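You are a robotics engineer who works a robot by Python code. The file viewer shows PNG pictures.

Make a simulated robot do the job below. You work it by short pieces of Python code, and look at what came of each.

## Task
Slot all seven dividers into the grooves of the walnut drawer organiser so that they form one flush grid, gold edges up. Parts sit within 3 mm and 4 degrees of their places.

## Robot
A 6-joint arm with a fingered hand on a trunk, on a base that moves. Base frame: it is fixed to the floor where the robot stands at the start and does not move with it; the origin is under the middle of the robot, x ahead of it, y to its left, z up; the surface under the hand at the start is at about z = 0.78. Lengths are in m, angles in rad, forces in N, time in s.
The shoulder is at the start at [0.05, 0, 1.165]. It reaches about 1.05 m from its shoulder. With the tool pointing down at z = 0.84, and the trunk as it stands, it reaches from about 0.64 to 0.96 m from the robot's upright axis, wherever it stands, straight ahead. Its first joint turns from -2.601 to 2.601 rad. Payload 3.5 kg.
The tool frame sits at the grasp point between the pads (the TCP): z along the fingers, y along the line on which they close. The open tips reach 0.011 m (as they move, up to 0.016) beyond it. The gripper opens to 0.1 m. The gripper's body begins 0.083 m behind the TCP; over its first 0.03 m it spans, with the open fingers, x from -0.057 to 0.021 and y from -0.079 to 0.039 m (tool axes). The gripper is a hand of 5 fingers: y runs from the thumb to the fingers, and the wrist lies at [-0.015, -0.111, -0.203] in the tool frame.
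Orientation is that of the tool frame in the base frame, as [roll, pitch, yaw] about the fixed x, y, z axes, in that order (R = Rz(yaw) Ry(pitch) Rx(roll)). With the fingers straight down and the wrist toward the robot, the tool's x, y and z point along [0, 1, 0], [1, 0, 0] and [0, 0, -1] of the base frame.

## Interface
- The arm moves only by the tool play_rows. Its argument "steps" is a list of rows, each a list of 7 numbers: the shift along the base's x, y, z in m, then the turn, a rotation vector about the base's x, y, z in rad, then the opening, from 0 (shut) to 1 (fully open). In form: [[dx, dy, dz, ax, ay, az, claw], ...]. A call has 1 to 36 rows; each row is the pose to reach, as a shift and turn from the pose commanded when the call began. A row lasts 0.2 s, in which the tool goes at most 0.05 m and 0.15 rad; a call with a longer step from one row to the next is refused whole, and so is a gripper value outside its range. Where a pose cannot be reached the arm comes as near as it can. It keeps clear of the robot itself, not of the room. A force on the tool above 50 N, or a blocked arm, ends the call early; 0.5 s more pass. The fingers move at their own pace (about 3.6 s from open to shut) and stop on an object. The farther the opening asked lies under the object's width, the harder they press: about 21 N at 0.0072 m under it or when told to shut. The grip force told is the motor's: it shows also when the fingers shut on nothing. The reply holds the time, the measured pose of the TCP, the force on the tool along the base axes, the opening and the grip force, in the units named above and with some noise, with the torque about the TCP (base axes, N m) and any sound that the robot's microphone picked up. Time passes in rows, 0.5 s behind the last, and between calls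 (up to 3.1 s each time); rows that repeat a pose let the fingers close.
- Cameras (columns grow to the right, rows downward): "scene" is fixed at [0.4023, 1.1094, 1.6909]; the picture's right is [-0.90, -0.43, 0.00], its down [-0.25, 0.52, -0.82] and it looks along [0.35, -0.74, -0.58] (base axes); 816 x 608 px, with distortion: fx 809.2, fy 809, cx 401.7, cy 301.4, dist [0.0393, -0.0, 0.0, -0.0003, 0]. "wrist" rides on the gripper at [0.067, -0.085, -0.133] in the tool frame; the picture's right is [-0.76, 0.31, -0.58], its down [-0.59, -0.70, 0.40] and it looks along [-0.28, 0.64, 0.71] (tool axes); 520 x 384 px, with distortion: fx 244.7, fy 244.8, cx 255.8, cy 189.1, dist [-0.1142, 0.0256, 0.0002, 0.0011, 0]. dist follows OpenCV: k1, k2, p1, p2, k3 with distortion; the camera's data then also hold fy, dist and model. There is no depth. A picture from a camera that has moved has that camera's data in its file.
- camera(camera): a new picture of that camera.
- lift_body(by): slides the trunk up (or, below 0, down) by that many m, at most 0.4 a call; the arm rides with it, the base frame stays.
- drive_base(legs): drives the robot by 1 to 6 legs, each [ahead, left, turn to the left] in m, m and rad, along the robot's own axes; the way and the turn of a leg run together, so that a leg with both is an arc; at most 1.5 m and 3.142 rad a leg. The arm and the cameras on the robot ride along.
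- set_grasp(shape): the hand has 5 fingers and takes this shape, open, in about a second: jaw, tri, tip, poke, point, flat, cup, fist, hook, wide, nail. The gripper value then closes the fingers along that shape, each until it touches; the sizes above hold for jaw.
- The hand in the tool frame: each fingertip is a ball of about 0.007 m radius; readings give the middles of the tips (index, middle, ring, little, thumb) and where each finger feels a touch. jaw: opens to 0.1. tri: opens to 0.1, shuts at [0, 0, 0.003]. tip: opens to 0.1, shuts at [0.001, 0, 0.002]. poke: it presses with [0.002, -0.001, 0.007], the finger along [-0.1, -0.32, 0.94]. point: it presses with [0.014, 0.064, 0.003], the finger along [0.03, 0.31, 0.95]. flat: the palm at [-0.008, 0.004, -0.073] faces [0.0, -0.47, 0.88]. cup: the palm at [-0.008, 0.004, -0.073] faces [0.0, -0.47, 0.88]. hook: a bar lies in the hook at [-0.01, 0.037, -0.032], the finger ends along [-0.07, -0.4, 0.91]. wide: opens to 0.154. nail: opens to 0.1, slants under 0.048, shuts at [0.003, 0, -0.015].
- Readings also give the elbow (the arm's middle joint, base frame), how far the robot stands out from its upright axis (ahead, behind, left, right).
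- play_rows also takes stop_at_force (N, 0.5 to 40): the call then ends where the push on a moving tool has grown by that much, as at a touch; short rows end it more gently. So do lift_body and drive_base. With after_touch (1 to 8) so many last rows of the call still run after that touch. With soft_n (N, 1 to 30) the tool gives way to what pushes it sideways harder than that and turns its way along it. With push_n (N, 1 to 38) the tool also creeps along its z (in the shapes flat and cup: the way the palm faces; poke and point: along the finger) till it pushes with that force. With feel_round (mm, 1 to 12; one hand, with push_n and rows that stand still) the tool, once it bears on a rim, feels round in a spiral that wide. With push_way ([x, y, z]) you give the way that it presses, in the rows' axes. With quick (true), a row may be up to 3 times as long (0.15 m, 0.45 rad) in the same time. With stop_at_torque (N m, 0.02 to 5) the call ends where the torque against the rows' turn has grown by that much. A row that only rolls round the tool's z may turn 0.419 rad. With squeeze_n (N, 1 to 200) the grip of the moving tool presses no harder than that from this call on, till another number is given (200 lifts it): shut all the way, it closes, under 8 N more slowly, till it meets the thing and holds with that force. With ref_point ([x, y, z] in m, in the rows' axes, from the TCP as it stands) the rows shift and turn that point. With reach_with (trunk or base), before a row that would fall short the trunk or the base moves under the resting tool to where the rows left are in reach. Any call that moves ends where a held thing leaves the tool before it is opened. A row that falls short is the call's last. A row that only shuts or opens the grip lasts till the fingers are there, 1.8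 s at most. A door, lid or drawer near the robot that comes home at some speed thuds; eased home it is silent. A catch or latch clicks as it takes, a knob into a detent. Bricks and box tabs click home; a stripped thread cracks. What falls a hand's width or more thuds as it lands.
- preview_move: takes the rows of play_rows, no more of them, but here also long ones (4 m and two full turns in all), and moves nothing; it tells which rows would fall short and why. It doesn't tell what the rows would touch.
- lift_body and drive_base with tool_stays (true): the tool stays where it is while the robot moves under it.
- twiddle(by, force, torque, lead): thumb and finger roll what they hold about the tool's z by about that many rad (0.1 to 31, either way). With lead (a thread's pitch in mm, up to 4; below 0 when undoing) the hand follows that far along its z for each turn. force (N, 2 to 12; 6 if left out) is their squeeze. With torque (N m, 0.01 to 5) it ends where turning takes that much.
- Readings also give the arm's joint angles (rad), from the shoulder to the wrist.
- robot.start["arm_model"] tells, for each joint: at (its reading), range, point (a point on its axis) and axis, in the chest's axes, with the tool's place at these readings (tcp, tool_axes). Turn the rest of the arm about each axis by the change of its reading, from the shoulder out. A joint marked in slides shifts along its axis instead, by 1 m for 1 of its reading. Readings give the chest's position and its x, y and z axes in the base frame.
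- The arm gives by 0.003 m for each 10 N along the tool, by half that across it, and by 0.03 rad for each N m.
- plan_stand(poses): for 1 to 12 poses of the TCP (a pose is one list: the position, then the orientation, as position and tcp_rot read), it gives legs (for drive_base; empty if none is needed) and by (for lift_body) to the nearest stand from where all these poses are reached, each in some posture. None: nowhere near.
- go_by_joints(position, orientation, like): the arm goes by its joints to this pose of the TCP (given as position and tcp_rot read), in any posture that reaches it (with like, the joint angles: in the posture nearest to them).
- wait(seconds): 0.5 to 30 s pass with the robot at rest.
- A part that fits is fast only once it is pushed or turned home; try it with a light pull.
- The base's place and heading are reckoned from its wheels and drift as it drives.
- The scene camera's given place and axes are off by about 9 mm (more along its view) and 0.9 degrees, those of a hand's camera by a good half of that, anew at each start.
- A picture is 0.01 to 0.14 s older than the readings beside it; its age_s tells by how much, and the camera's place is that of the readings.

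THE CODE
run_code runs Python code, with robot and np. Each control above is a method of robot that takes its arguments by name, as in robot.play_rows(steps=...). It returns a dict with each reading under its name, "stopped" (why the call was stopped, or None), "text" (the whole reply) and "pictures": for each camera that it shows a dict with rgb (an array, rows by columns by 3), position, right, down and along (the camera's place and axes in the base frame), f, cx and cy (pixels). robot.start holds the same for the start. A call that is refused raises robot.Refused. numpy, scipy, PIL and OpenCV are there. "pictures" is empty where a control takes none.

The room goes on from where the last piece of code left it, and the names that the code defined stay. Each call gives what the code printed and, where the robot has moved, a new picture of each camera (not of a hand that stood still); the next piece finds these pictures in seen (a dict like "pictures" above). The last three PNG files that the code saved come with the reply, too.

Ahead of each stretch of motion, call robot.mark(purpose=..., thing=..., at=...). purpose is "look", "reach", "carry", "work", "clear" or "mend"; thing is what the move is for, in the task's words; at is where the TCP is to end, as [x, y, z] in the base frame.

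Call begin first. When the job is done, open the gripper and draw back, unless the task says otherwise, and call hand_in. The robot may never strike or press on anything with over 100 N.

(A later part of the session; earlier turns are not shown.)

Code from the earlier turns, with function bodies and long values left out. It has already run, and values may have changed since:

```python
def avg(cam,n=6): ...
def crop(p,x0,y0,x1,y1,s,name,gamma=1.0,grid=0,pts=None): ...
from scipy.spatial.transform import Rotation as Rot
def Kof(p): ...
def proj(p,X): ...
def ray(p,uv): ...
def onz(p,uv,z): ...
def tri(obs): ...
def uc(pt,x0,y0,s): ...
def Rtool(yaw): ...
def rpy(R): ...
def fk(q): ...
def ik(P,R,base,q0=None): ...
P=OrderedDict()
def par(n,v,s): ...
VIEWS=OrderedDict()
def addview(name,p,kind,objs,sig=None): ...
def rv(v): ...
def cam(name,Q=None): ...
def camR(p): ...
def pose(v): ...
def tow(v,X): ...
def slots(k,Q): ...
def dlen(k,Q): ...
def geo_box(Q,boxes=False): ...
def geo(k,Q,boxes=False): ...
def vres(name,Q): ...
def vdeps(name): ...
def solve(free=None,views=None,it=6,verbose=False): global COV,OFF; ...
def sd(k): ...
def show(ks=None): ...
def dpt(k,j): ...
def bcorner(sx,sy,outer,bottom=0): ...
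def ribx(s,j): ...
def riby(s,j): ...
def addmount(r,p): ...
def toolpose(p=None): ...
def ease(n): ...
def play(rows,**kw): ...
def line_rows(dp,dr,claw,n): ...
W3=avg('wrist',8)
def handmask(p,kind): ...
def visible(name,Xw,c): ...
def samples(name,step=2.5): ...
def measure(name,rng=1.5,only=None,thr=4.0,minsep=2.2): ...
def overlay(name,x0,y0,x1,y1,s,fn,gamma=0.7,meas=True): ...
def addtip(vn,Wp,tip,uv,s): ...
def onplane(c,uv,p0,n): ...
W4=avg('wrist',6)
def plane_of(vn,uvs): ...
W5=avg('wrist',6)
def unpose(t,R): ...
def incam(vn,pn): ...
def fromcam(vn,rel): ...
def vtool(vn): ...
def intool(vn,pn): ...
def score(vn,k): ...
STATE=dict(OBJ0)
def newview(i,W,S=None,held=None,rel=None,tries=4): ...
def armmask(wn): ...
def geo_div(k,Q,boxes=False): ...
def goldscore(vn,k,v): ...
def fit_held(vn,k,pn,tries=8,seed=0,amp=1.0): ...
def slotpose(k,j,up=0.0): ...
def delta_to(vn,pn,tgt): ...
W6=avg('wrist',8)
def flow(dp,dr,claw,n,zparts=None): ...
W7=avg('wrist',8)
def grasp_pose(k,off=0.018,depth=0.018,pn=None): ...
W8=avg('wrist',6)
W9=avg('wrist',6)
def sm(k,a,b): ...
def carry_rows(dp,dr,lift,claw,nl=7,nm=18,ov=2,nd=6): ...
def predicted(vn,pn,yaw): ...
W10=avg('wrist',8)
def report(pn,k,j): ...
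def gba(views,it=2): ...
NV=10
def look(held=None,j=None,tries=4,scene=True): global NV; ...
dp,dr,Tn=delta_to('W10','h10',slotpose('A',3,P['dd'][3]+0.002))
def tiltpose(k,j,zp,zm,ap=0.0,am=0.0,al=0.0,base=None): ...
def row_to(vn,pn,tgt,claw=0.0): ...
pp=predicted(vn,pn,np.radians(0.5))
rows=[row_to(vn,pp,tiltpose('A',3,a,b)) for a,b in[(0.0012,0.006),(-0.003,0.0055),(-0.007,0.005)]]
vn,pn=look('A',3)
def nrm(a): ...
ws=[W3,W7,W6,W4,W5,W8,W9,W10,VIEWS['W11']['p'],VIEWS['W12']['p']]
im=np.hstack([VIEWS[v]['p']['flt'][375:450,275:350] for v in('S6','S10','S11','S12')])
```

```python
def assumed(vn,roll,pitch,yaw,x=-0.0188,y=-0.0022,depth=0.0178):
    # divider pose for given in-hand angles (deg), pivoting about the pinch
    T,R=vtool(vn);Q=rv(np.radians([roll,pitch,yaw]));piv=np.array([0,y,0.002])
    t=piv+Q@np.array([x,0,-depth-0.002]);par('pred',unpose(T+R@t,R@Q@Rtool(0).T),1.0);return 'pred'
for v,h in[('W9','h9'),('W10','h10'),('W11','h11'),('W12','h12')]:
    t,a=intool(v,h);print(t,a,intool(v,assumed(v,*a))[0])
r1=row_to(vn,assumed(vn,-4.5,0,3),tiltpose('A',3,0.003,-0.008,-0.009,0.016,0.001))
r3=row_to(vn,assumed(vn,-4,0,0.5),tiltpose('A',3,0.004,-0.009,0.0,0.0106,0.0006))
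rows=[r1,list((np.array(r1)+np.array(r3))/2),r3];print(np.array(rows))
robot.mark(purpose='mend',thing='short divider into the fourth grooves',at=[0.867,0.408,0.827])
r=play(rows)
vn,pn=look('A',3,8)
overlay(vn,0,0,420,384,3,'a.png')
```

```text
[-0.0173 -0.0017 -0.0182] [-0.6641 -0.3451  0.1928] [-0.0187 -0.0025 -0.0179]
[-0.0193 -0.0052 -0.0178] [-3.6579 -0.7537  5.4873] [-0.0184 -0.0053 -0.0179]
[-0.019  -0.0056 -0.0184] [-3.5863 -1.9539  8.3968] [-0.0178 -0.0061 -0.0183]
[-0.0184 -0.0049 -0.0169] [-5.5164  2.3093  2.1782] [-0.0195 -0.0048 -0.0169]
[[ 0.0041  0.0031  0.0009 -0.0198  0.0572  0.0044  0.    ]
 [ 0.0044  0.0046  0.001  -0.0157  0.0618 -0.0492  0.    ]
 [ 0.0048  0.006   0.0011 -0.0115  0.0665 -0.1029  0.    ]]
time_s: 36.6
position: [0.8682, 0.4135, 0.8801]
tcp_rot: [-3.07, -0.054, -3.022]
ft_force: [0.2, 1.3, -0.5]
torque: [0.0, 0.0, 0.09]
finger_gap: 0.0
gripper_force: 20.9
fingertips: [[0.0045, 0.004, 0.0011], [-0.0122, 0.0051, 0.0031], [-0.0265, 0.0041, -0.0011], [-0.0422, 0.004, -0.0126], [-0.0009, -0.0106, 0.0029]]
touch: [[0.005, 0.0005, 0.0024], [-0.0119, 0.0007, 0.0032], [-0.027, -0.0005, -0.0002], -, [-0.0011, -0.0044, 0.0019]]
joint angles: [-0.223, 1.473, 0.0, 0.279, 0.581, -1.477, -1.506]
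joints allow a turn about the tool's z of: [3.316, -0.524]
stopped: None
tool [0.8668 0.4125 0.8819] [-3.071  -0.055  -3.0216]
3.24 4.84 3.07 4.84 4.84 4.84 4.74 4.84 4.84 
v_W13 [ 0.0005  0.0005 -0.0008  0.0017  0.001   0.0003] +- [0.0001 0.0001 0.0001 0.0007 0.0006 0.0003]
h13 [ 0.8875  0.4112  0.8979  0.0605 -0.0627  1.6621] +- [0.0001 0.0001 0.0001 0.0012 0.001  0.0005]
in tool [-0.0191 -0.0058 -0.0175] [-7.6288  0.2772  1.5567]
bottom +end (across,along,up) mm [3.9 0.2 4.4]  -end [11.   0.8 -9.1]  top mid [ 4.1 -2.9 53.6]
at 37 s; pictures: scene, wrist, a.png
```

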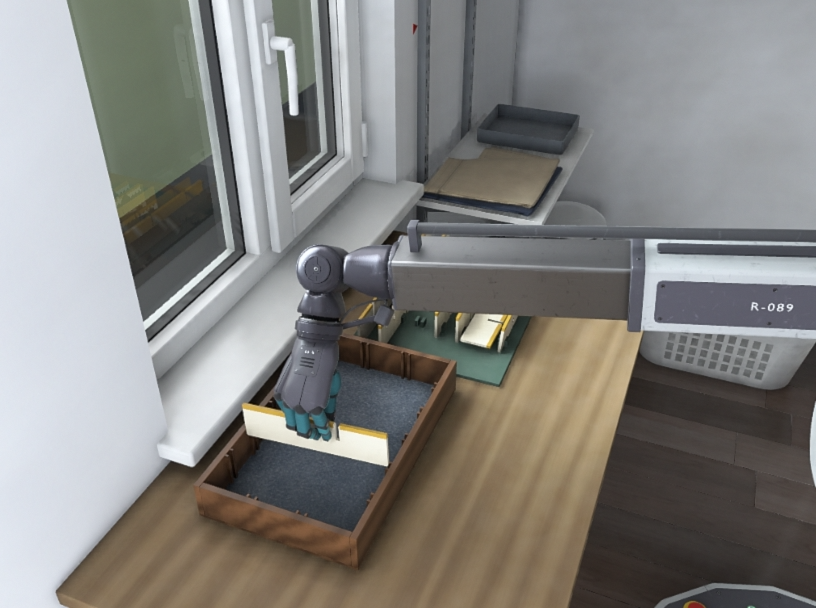

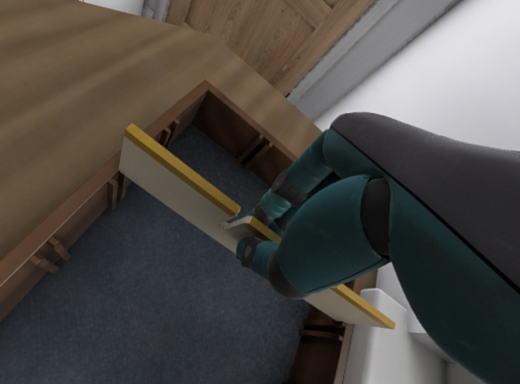

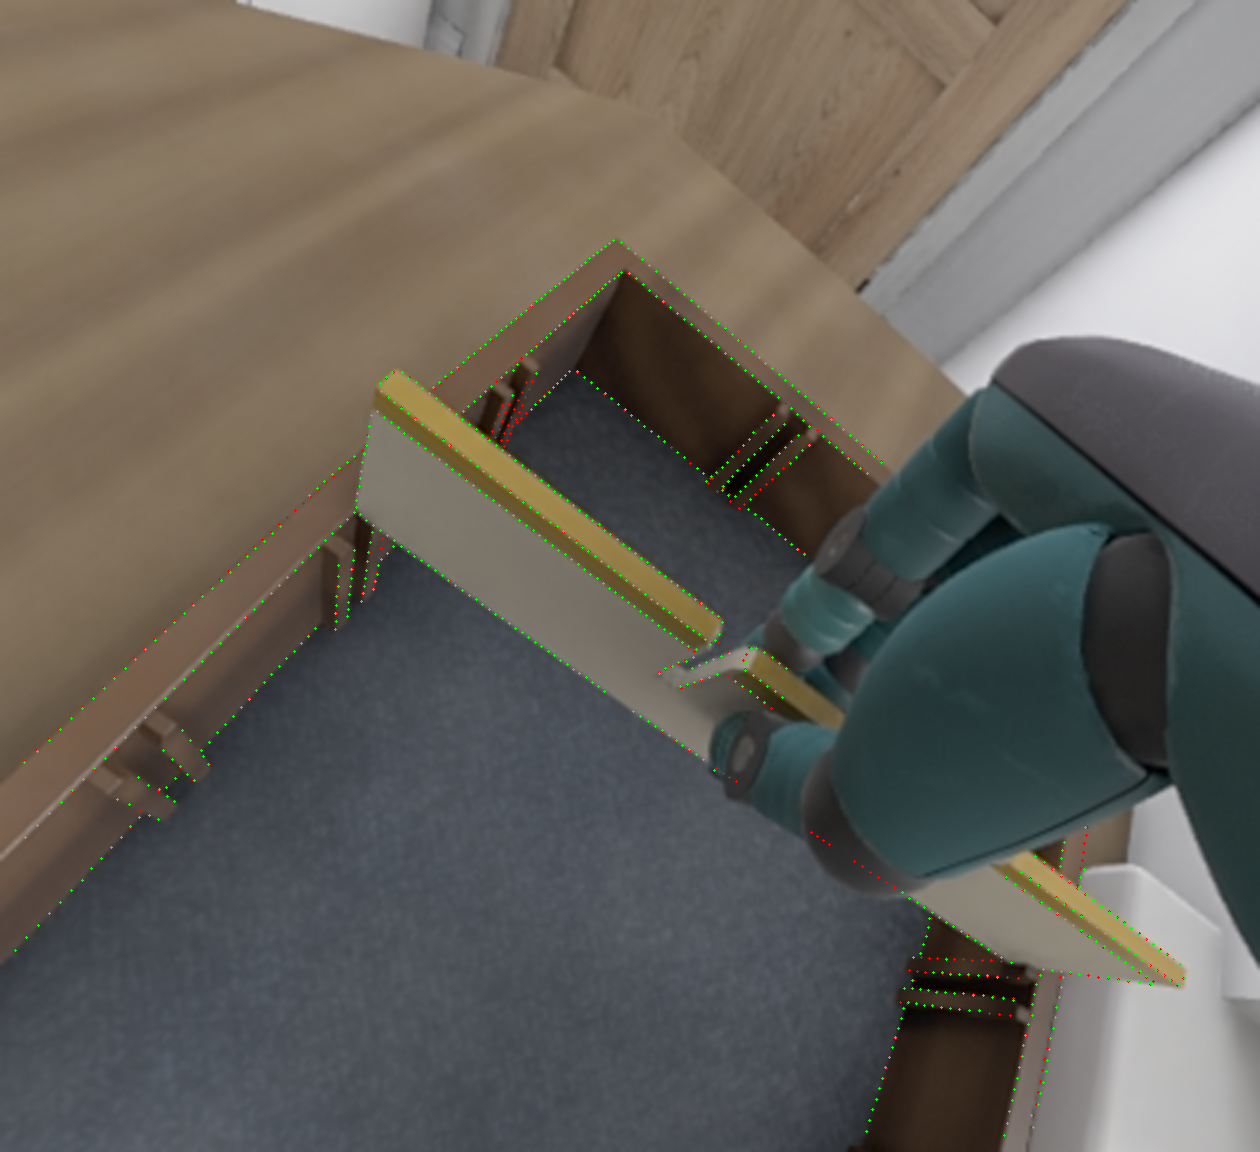

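```python
rows=[row_to(vn,pn,tiltpose('A',3,a,b,0.0,0.0107,al)) for a,b,al in[(0.003,-0.008,0.0),(-0.002,-0.007,-0.0002),(-0.009,-0.005,0.0)]]
print(np.array(rows))
r=play(rows)
vn,pn=look('A',3,8)
overlay(vn,0,0,420,384,3,'a.png')
```

```text
[[-0.     -0.0001 -0.0004 -0.06   -0.0172  0.0191  0.    ]
 [-0.0009 -0.0002 -0.0029 -0.0574 -0.0435  0.0182  0.    ]
 [-0.0026 -0.0003 -0.0061 -0.0535 -0.0831  0.0169  0.    ]]
time_s: 37.6
position: [0.8657, 0.4123, 0.8744]
tcp_rot: [-3.007, 0.022, -3.007]
ft_force: [0.1, 0.2, -0.3]
torque: [0.02, 0.01, 0.05]
finger_gap: 0.0
gripper_force: 21.1
fingertips: [[0.0045, 0.004, 0.0011], [-0.0122, 0.0051, 0.0031], [-0.0265, 0.0041, -0.0011], [-0.0422, 0.004, -0.0126], [-0.0009, -0.0106, 0.0029]]
touch: [[0.0049, 0.0002, 0.0021], [-0.0122, 0.0001, 0.0029], [-0.0274, -0.0015, 0.0002], -, [-0.0005, -0.0046, 0.0022]]
joint angles: [-0.243, 1.471, 0.0, 0.265, 0.515, -1.412, -1.531]
joints allow a turn about the tool's z of: [3.491, -0.698]
stopped: None
tool [0.865  0.4124 0.8743] [-3.0074  0.0203 -3.0079]
4.91 4.91 4.91 4.91 4.91 4.91 4.45 4.91 4.91 
v_W14 [ 0.0004  0.0003  0.0005  0.0014  0.0011 -0.0013] +- [0.0001 0.0002 0.0001 0.0008 0.0005 0.0002]
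h14 [ 0.8848  0.4119  0.8928  0.0075 -0.0083  1.6793] +- [0.0001 0.0001 0.0001 0.0012 0.001  0.0005]
in tool [-0.0195 -0.0058 -0.0169] [-8.0692  1.6273  1.2688]
bottom +end (across,along,up) mm [ 0.   0.  -6.9]  -end [10.7  0.3 -8.4]  top mid [ 5.  -0.2 48.4]
at 38 s; pictures: scene, wrist, a.png
```

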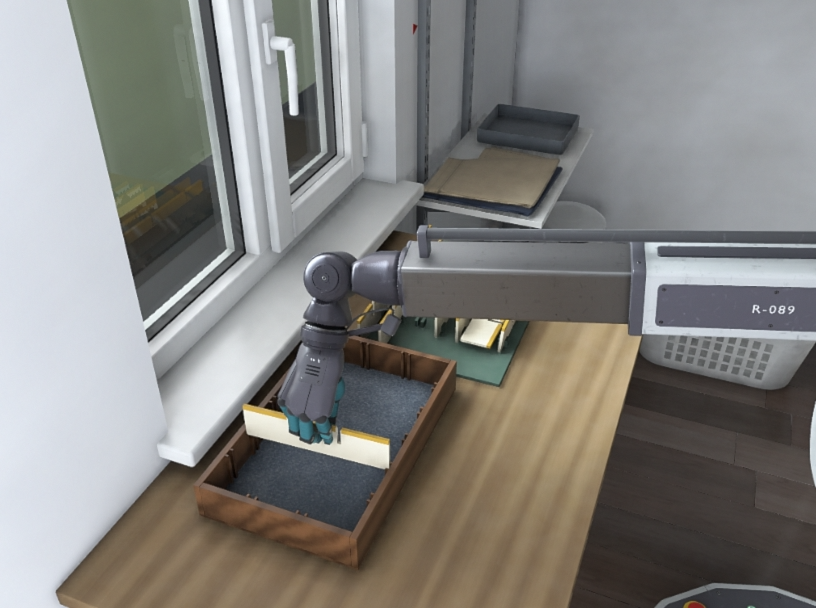

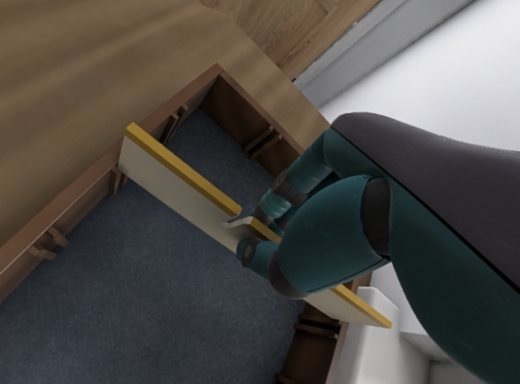

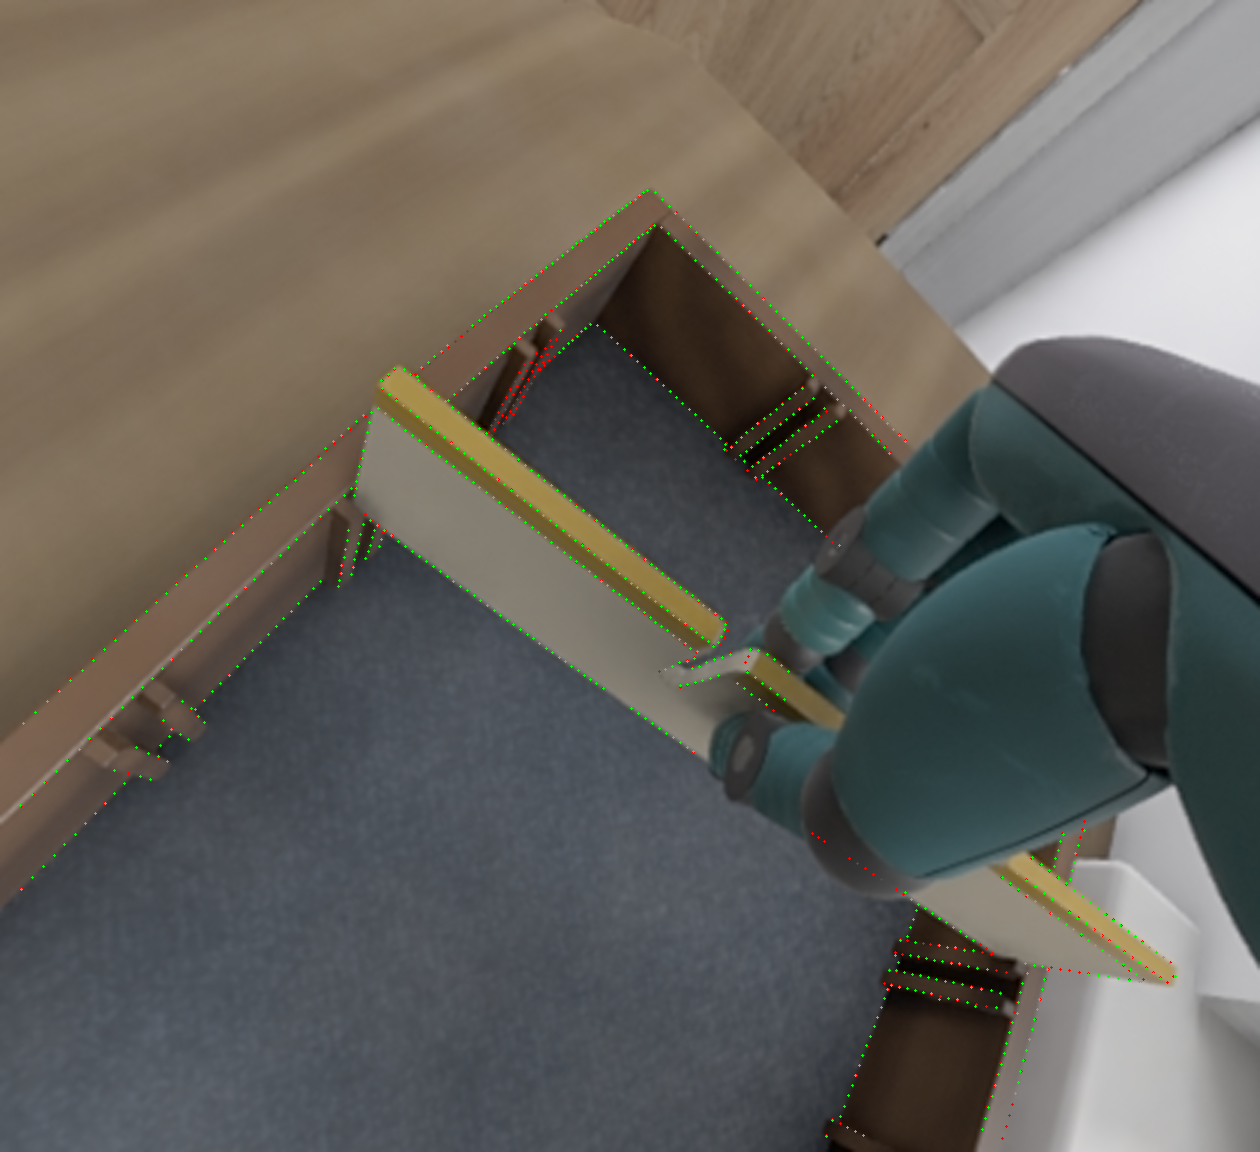

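```python
rows=[row_to(vn,pn,tiltpose('A',3,a,b,0.0,am,al)) for a,b,am,al in[(-0.009,-0.001,0.0107,-0.0001),(-0.010,0.005,0.0107,-0.0002)]]
rows.append(row_to(vn,assumed(vn,-5.5,0.8,2.2,y=-0.0026),tiltpose('A',3,-0.011,0.005,0.0,0.0,-0.0003)))
print(np.array(rows))
r=play(rows)
vn,pn=look('A',3,8)
overlay(vn,0,0,420,384,3,'a.png')
```

```text
[[-0.0014  0.0001  0.0018 -0.0025 -0.0425  0.0002  0.    ]
 [-0.0024 -0.      0.0037  0.0009 -0.0732  0.      0.    ]
 [-0.0019 -0.0044  0.0031  0.0419 -0.0579 -0.03    0.    ]]
time_s: 38.7
position: [0.8631, 0.4077, 0.8792]
tcp_rot: [-3.049, 0.085, -3.045]
ft_force: [2.5, -0.5, 0.4]
torque: [-0.01, 0.03, 0.03]
finger_gap: 0.0
gripper_force: 21.1
fingertips: [[0.0078, 0.0049, 0.0018], [-0.0118, 0.0037, 0.0033], [-0.027, 0.003, -0.0011], [-0.0423, 0.0027, -0.0133], [-0.0001, -0.009, 0.0024]]
touch: [[0.0089, 0.0, 0.0022], [-0.011, -0.0013, 0.0028], [-0.0273, -0.0021, -0.001], -, [-0.0001, -0.0054, 0.0027]]
joint angles: [-0.23, 1.47, 0.0, 0.244, 0.553, -1.34, -1.553]
joints allow a turn about the tool's z of: [3.665, -0.873]
stopped: None
tool [0.8633 0.4094 0.8768] [-3.0468  0.0867 -3.0446]
4.7 4.7 4.7 4.7 4.7 4.7 4.69 4.7 4.7 
v_W15 [ 0.     -0.0006  0.0021  0.0012  0.0017  0.0001] +- [0.0001 0.0001 0.0001 0.0008 0.0006 0.0002]
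h15 [ 0.8801  0.4061  0.898  -0.0757 -0.0454  1.6455] +- [0.0001 0.0001 0.0001 0.0012 0.001  0.0005]
in tool [-0.0182 -0.0062 -0.0171] [-7.852   0.5766  1.3556]
bottom +end (across,along,up) mm [  0.7   0.2 -10.9]  -end [3.3 0.9 6.5]  top mid [-0.5  4.8 53.7]
at 39 s; pictures: scene, wrist, a.png
```

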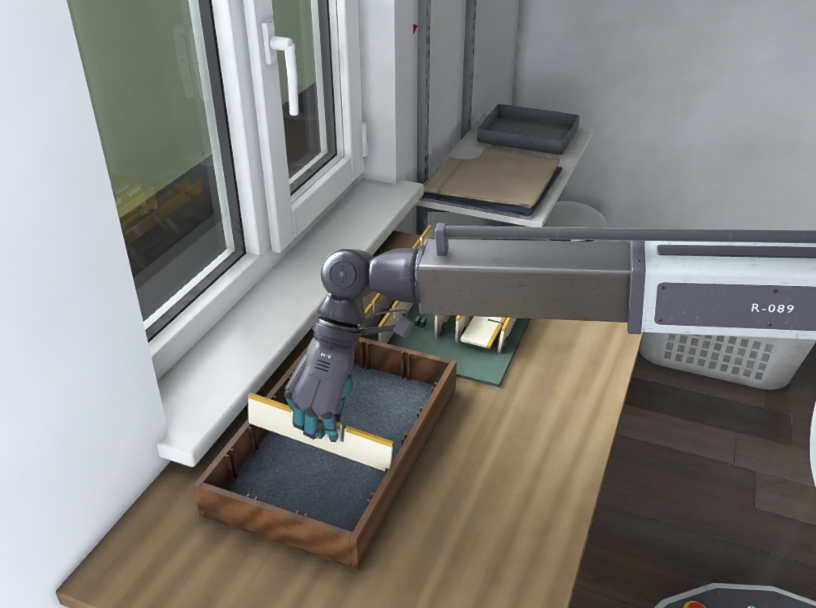

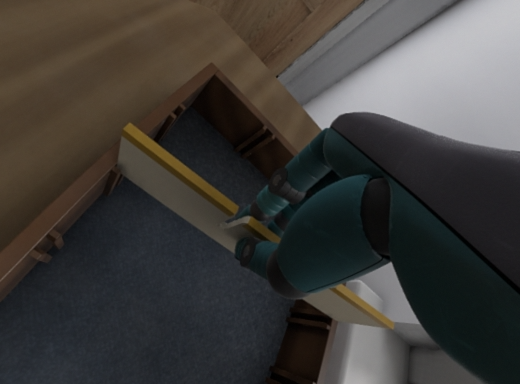

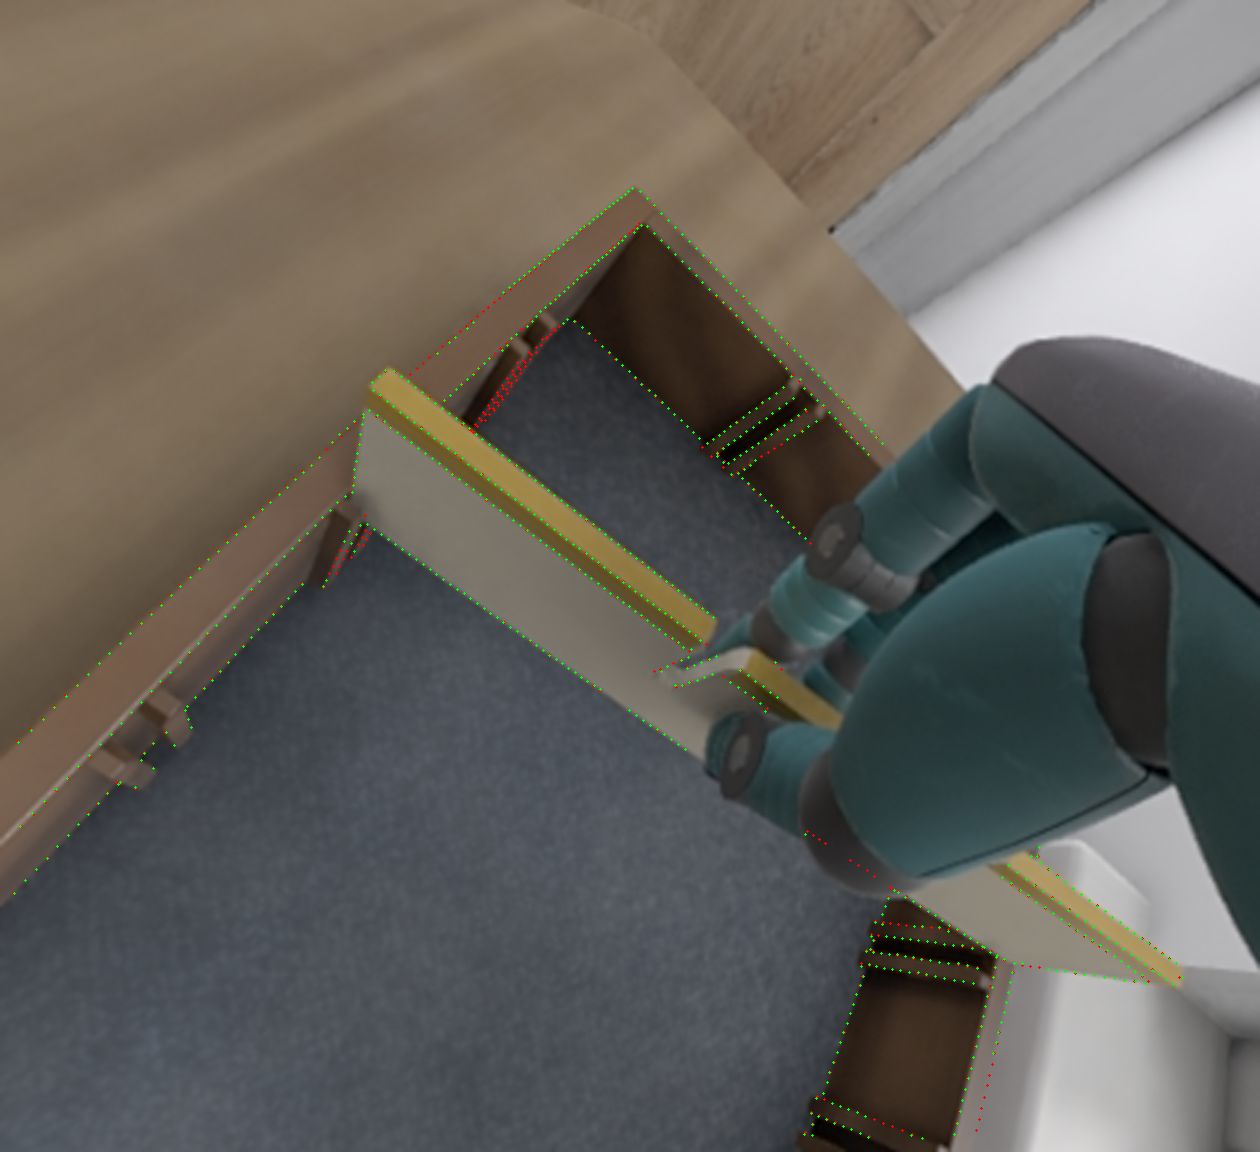

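```python
rows=[row_to(vn,pn,tiltpose('A',3,a,b,0.0003,0.0,al)) for a,b,al in[(-0.011,0.003,-0.0005),(-0.012,-0.003,-0.0005),(-0.013,-0.011,-0.0005)]]
print(np.array(rows))
r=play(rows)
vn,pn=look('A',3,8)
overlay(vn,0,0,420,384,3,'a.png')
```

```text
[[ 0.0016  0.0002 -0.0016 -0.0451  0.0118 -0.0158  0.    ]
 [ 0.0024  0.0003 -0.0047 -0.0466  0.0339 -0.0152  0.    ]
 [ 0.0036  0.0003 -0.0086 -0.0487  0.0647 -0.0145  0.    ]]
time_s: 39.8
position: [0.8658, 0.4078, 0.8694]
tcp_rot: [-3.006, 0.013, -3.052]
ft_force: [-0.1, -0.5, -0.4]
torque: [0.02, -0.01, 0.07]
finger_gap: 0.0
gripper_force: 21.4
fingertips: [[0.0057, 0.0045, 0.0012], [-0.011, 0.0049, 0.0028], [-0.0268, 0.0035, -0.0006], [-0.0435, 0.003, -0.0133], [-0.0001, -0.009, 0.0024]]
touch: [[0.0047, 0.0009, 0.002], [-0.0106, 0.0003, 0.0037], [-0.0256, -0.0011, -0.0006], -, [0.0003, -0.0059, 0.0013]]
joint angles: [-0.237, 1.464, 0.0, 0.264, 0.51, -1.393, -1.497]
joints allow a turn about the tool's z of: [3.491, -0.698]
stopped: None
tool [0.8658 0.4088 0.8689] [-3.0052  0.015  -3.05  ]
4.89 4.89 4.89 4.89 4.89 4.89 2.51 4.89 4.89 
v_W16 [ 0.0003 -0.0002  0.0014  0.0013  0.0019 -0.0012] +- [0.0001 0.0001 0.0001 0.0007 0.0005 0.0002]
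h16 [ 0.884   0.407   0.8882 -0.0188 -0.0001  1.6252] +- [0.0001 0.0001 0.0001 0.0012 0.001  0.0005]
in tool [-0.0181 -0.0057 -0.0171] [-7.7046 -0.1751  2.0769]
bottom +end (across,along,up) mm [  0.9  -0.3 -14.4]  -end [ -0.7  -0.3 -10. ]  top mid [ 0.2  0.8 43.9]
at 40 s; pictures: scene, wrist, a.png
```

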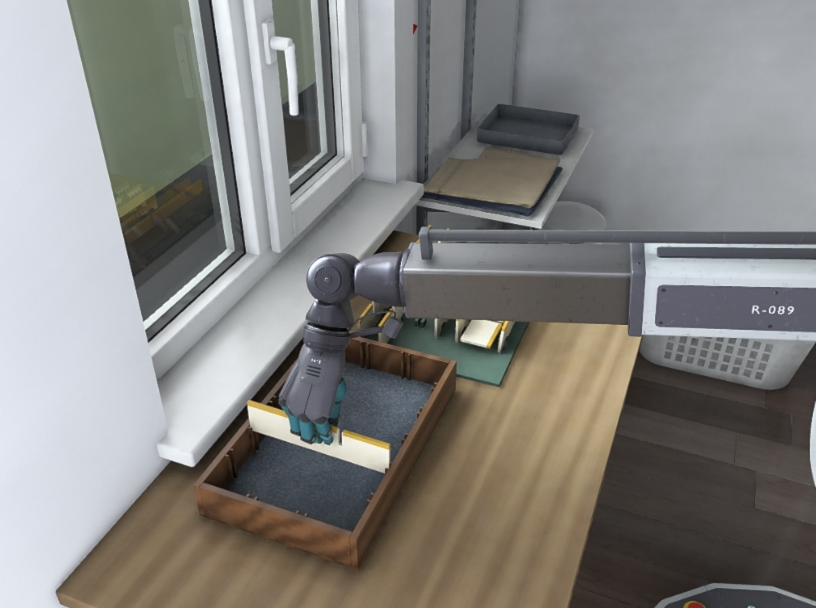

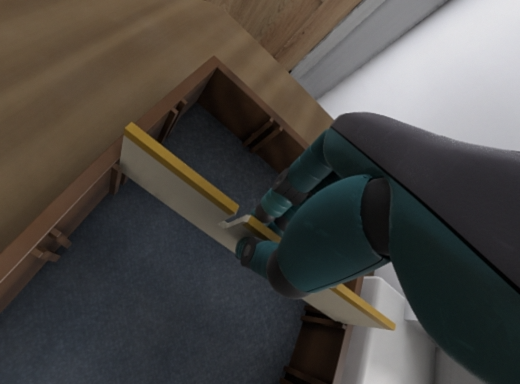

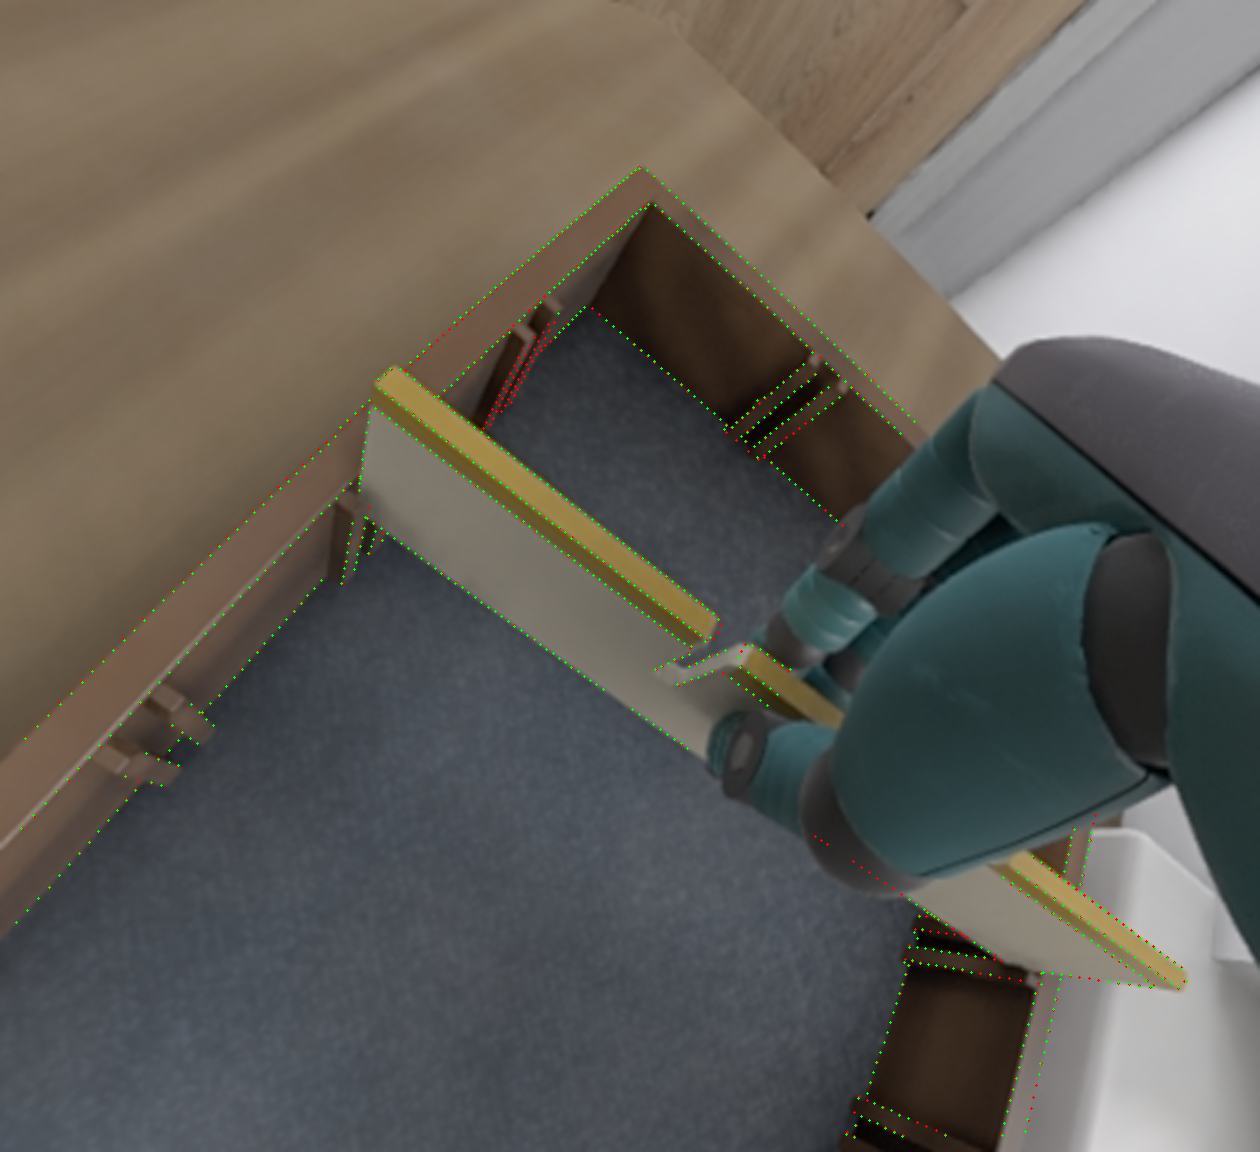

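```python
H=P['dd'][3]
rows=[row_to(vn,pn,tiltpose('A',3,z,z,0,0,-0.0001)) for z in(-0.017,-0.022,-0.027,-0.032,-0.037,-0.042,-0.047,-0.052,-0.0555,-0.0565)]
robot.mark(purpose='carry',thing='short divider down the fourth grooves',at=[0.867,0.408,0.827])
r=play(rows,stop_at_force=8,squeeze_n=7)
vn,pn=look('A',3,4)
overlay(vn,0,0,420,384,3,'a.png')
```

```text
time_s: 42.2
position: [0.8671, 0.4095, 0.826]
tcp_rot: [-3.006, -0.005, -3.049]
ft_force: [-0.7, -0.2, 0.6]
torque: [-0.01, 0.0, 0.0]
finger_gap: 0.0004
gripper_force: 7.2
fingertips: [[0.0058, 0.0058, 0.002], [-0.0092, 0.0059, 0.0044], [-0.0275, 0.0078, -0.0003], [-0.0435, 0.003, -0.0133], [-0.0001, -0.009, 0.0024]]
touch: [[0.0063, 0.0012, 0.002], [-0.01, 0.0013, 0.004], -, -, [-0.0001, -0.0038, 0.0028]]
joint angles: [-0.236, 1.407, 0.0, 0.274, 0.518, -1.361, -1.52]
joints allow a turn about the tool's z of: [3.316, -0.524]
stopped: None
tool [0.8676 0.4085 0.8262] [-3.0073 -0.0049 -3.0505]
5.22 5.22 5.03 5.23 5.22 
v_W17 [-0.0005  0.      0.0002 -0.0003  0.0012  0.0001] +- [0.0001 0.0001 0.0001 0.0006 0.0005 0.0002]
h17 [0.8848 0.4073 0.8452 0.0035 0.0151 1.6318] +- [0.0001 0.0002 0.0004 0.0026 0.0016 0.0013]
in tool [-0.0176 -0.0053 -0.0184] [-6.8465 -0.0199  1.7379]
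bottom +end (across,along,up) mm [ -0.5   0.2 -55. ]  -end [ -0.7   0.2 -55.6]  top mid [0.3 0.  0.9]
at 42 s; pictures: scene, wrist, a.png
```

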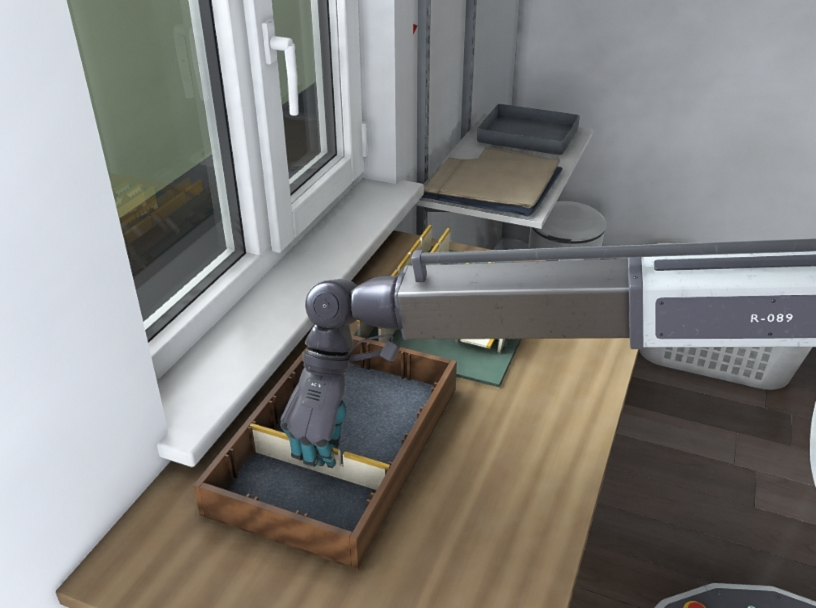

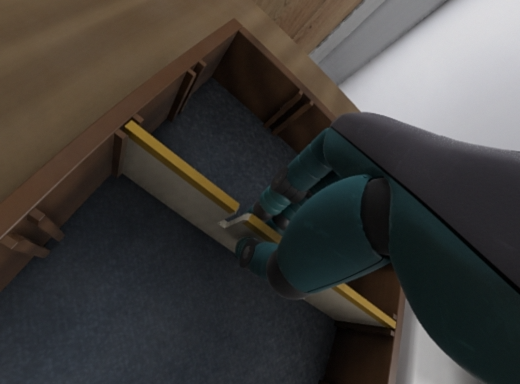

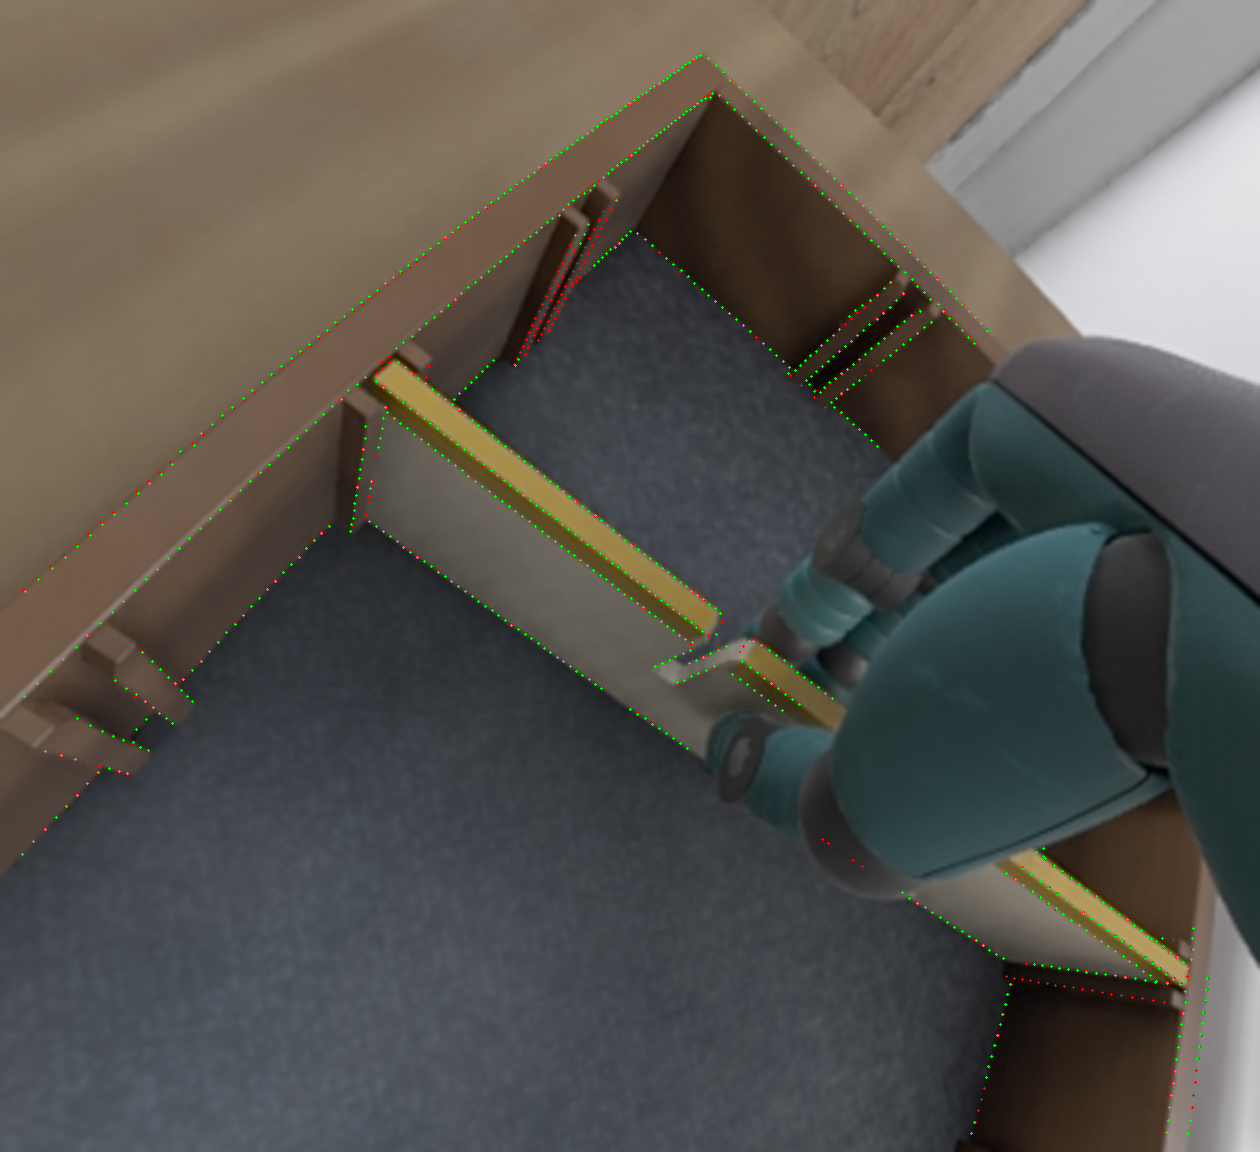

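```python
par('p_A',unpose(*slotpose('A',3)),np.array([.002,.002,.003,.02,.02,.01]));STATE['A']='p_A'
T,R=vtool(vn)
robot.mark(purpose='clear',thing='seated short divider',at=[float(T[0]),float(T[1]),float(T[2]+0.055)])
r=play([[0,0,0,0,0,0,0.16]]+line_rows([0,0,0.055],[0,0,0],0.2,5),squeeze_n=200)
r=robot.set_grasp(shape='tri');print(r['text'])
vn,pn=look()
overlay(vn,0,0,520,384,2.5,'a.png')
```

```text
time_s: 44.7
position: [0.8668, 0.4075, 0.881]
tcp_rot: [-3.003, -0.003, -3.041]
ft_force: [-0.6, -0.5, 0.2]
torque: [0.0, -0.02, 0.0]
finger_gap: 0.0223
gripper_force: 0.0
fingertips: [[0.0056, 0.0165, 0.0036], [-0.0106, 0.0167, 0.0047], [-0.027, 0.0184, 0.0012], [-0.0425, 0.0214, -0.0103], [-0.0002, -0.0178, 0.0029]]
joint angles: [-0.236, 1.48, 0.0, 0.267, 0.511, -1.428, -1.491]
joints allow a turn about the tool's z of: [3.316, -0.524]
stopped: None
tool [0.8669 0.407  0.8809] [-3.0052 -0.0023 -3.0413]
time_s: 45.6
position: [0.8669, 0.4076, 0.8805]
tcp_rot: [-3.006, -0.005, -3.041]
ft_force: [-0.5, 1.0, 0.9]
torque: [0.0, 0.01, 0.03]
finger_gap: 0.0985
gripper_force: 0.0
shape: tri
fingertips: [[0.0094, 0.0541, -0.0001], [-0.0084, 0.0568, 0.0044], [-0.0239, -0.0167, -0.0364], [-0.0339, -0.0152, -0.0417], [-0.0004, -0.0572, 0.0021]]
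joint angles: [-0.236, 1.48, 0.0, 0.267, 0.511, -1.428, -1.491]
elbow: [0.7937, 0.3044, 1.1075]
trunk travel left (down, up): [-0.66, 0.05]
robot x, y, heading: [0.1188, 0.1485, 0.002]
stands out: [0.817, 0.325, 0.333, 0.31]
chest position: [0.1187, 0.1508, 1.1649]
chest axes: [[1.0, 0.0031, 0.0003], [-0.0031, 1.0, -0.0011], [-0.0003, 0.0011, 1.0]]
v_W18 [-0.0004  0.0015  0.0008 -0.0007  0.0024 -0.0007] +- [0.0001 0.0001 0.0001 0.0005 0.0005 0.0002]
at 46 s; pictures: scene, wrist, a.png
```

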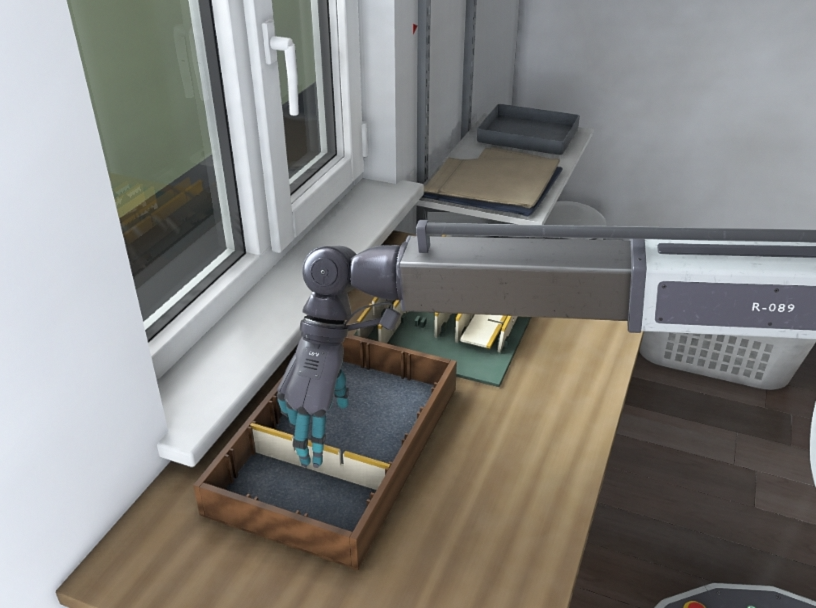

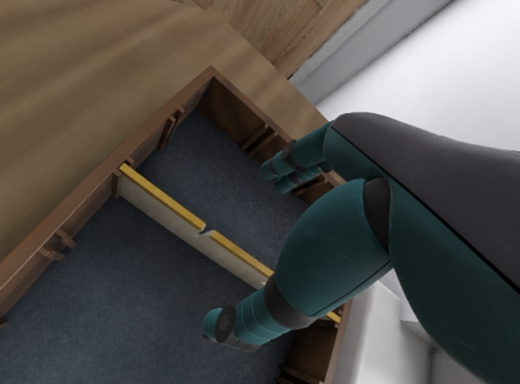

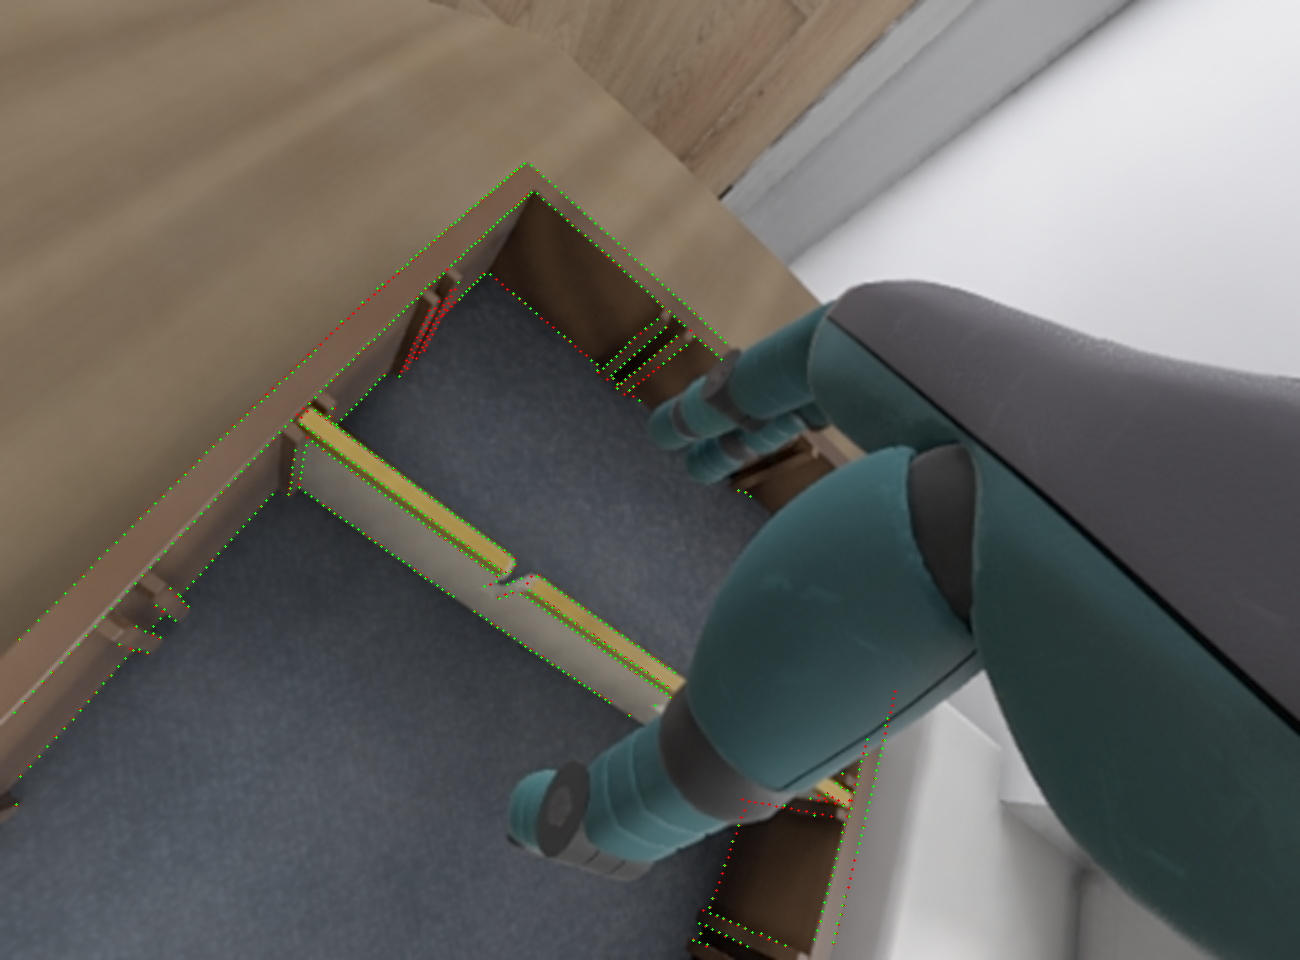

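```python
def grasp_pose(k,off=0.0,depth=0.014,pn=None,yo=0.0012):
    v=P[pn or 'd_'+k];R=Rtool(v[5]);return v[:3]+R@np.array([off,yo,depth]),R
T,R=vtool(vn);G,RG=grasp_pose('E')
dp=G+[0,0,0.036]-T;dr=Rot.from_matrix(RG@R.T).as_rotvec();print(dp,dr)
robot.mark(purpose='mend',thing='near short divider that blocks the fallen one',at=[float(x) for x in G])
r=play(flow(dp,dr,0.2,18,[(12,18,dp[2])]))
vn,pn=look()
overlay(vn,0,0,420,384,3,'a.png');overlay('S%d'%NV,440,220,580,370,8,'b.png')
```

```text
[-0.1142 -0.4973 -0.0147] [ 0.1127 -0.1026 -1.5968]
time_s: 50.0
position: [0.7515, -0.0888, 0.865]
tcp_rot: [-3.14, -0.002, 1.643]
ft_force: [0.4, -0.7, 0.4]
torque: [0.0, 0.04, -0.03]
finger_gap: 0.0192
gripper_force: 0.1
fingertips: [[0.0086, 0.0166, 0.0039], [-0.0093, 0.0164, 0.0044], [-0.0235, -0.0157, -0.0414], [-0.0329, -0.0164, -0.049], [0.0001, -0.0182, 0.0031]]
joint angles: [0.508, 1.396, 0.0, 0.072, 0.44, -0.885, -0.77]
joints allow a turn about the tool's z of: [2.967, -2.094]
stopped: None
tool [ 0.7515 -0.0901  0.8656] [-3.1405 -0.001   1.6409]
v_W19 [ 0.0003  0.0001  0.0002 -0.0002  0.0002  0.0018] +- [0.     0.0001 0.0001 0.0003 0.0003 0.0002]
at 50 s; pictures: scene, wrist, a.png, b.png
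```

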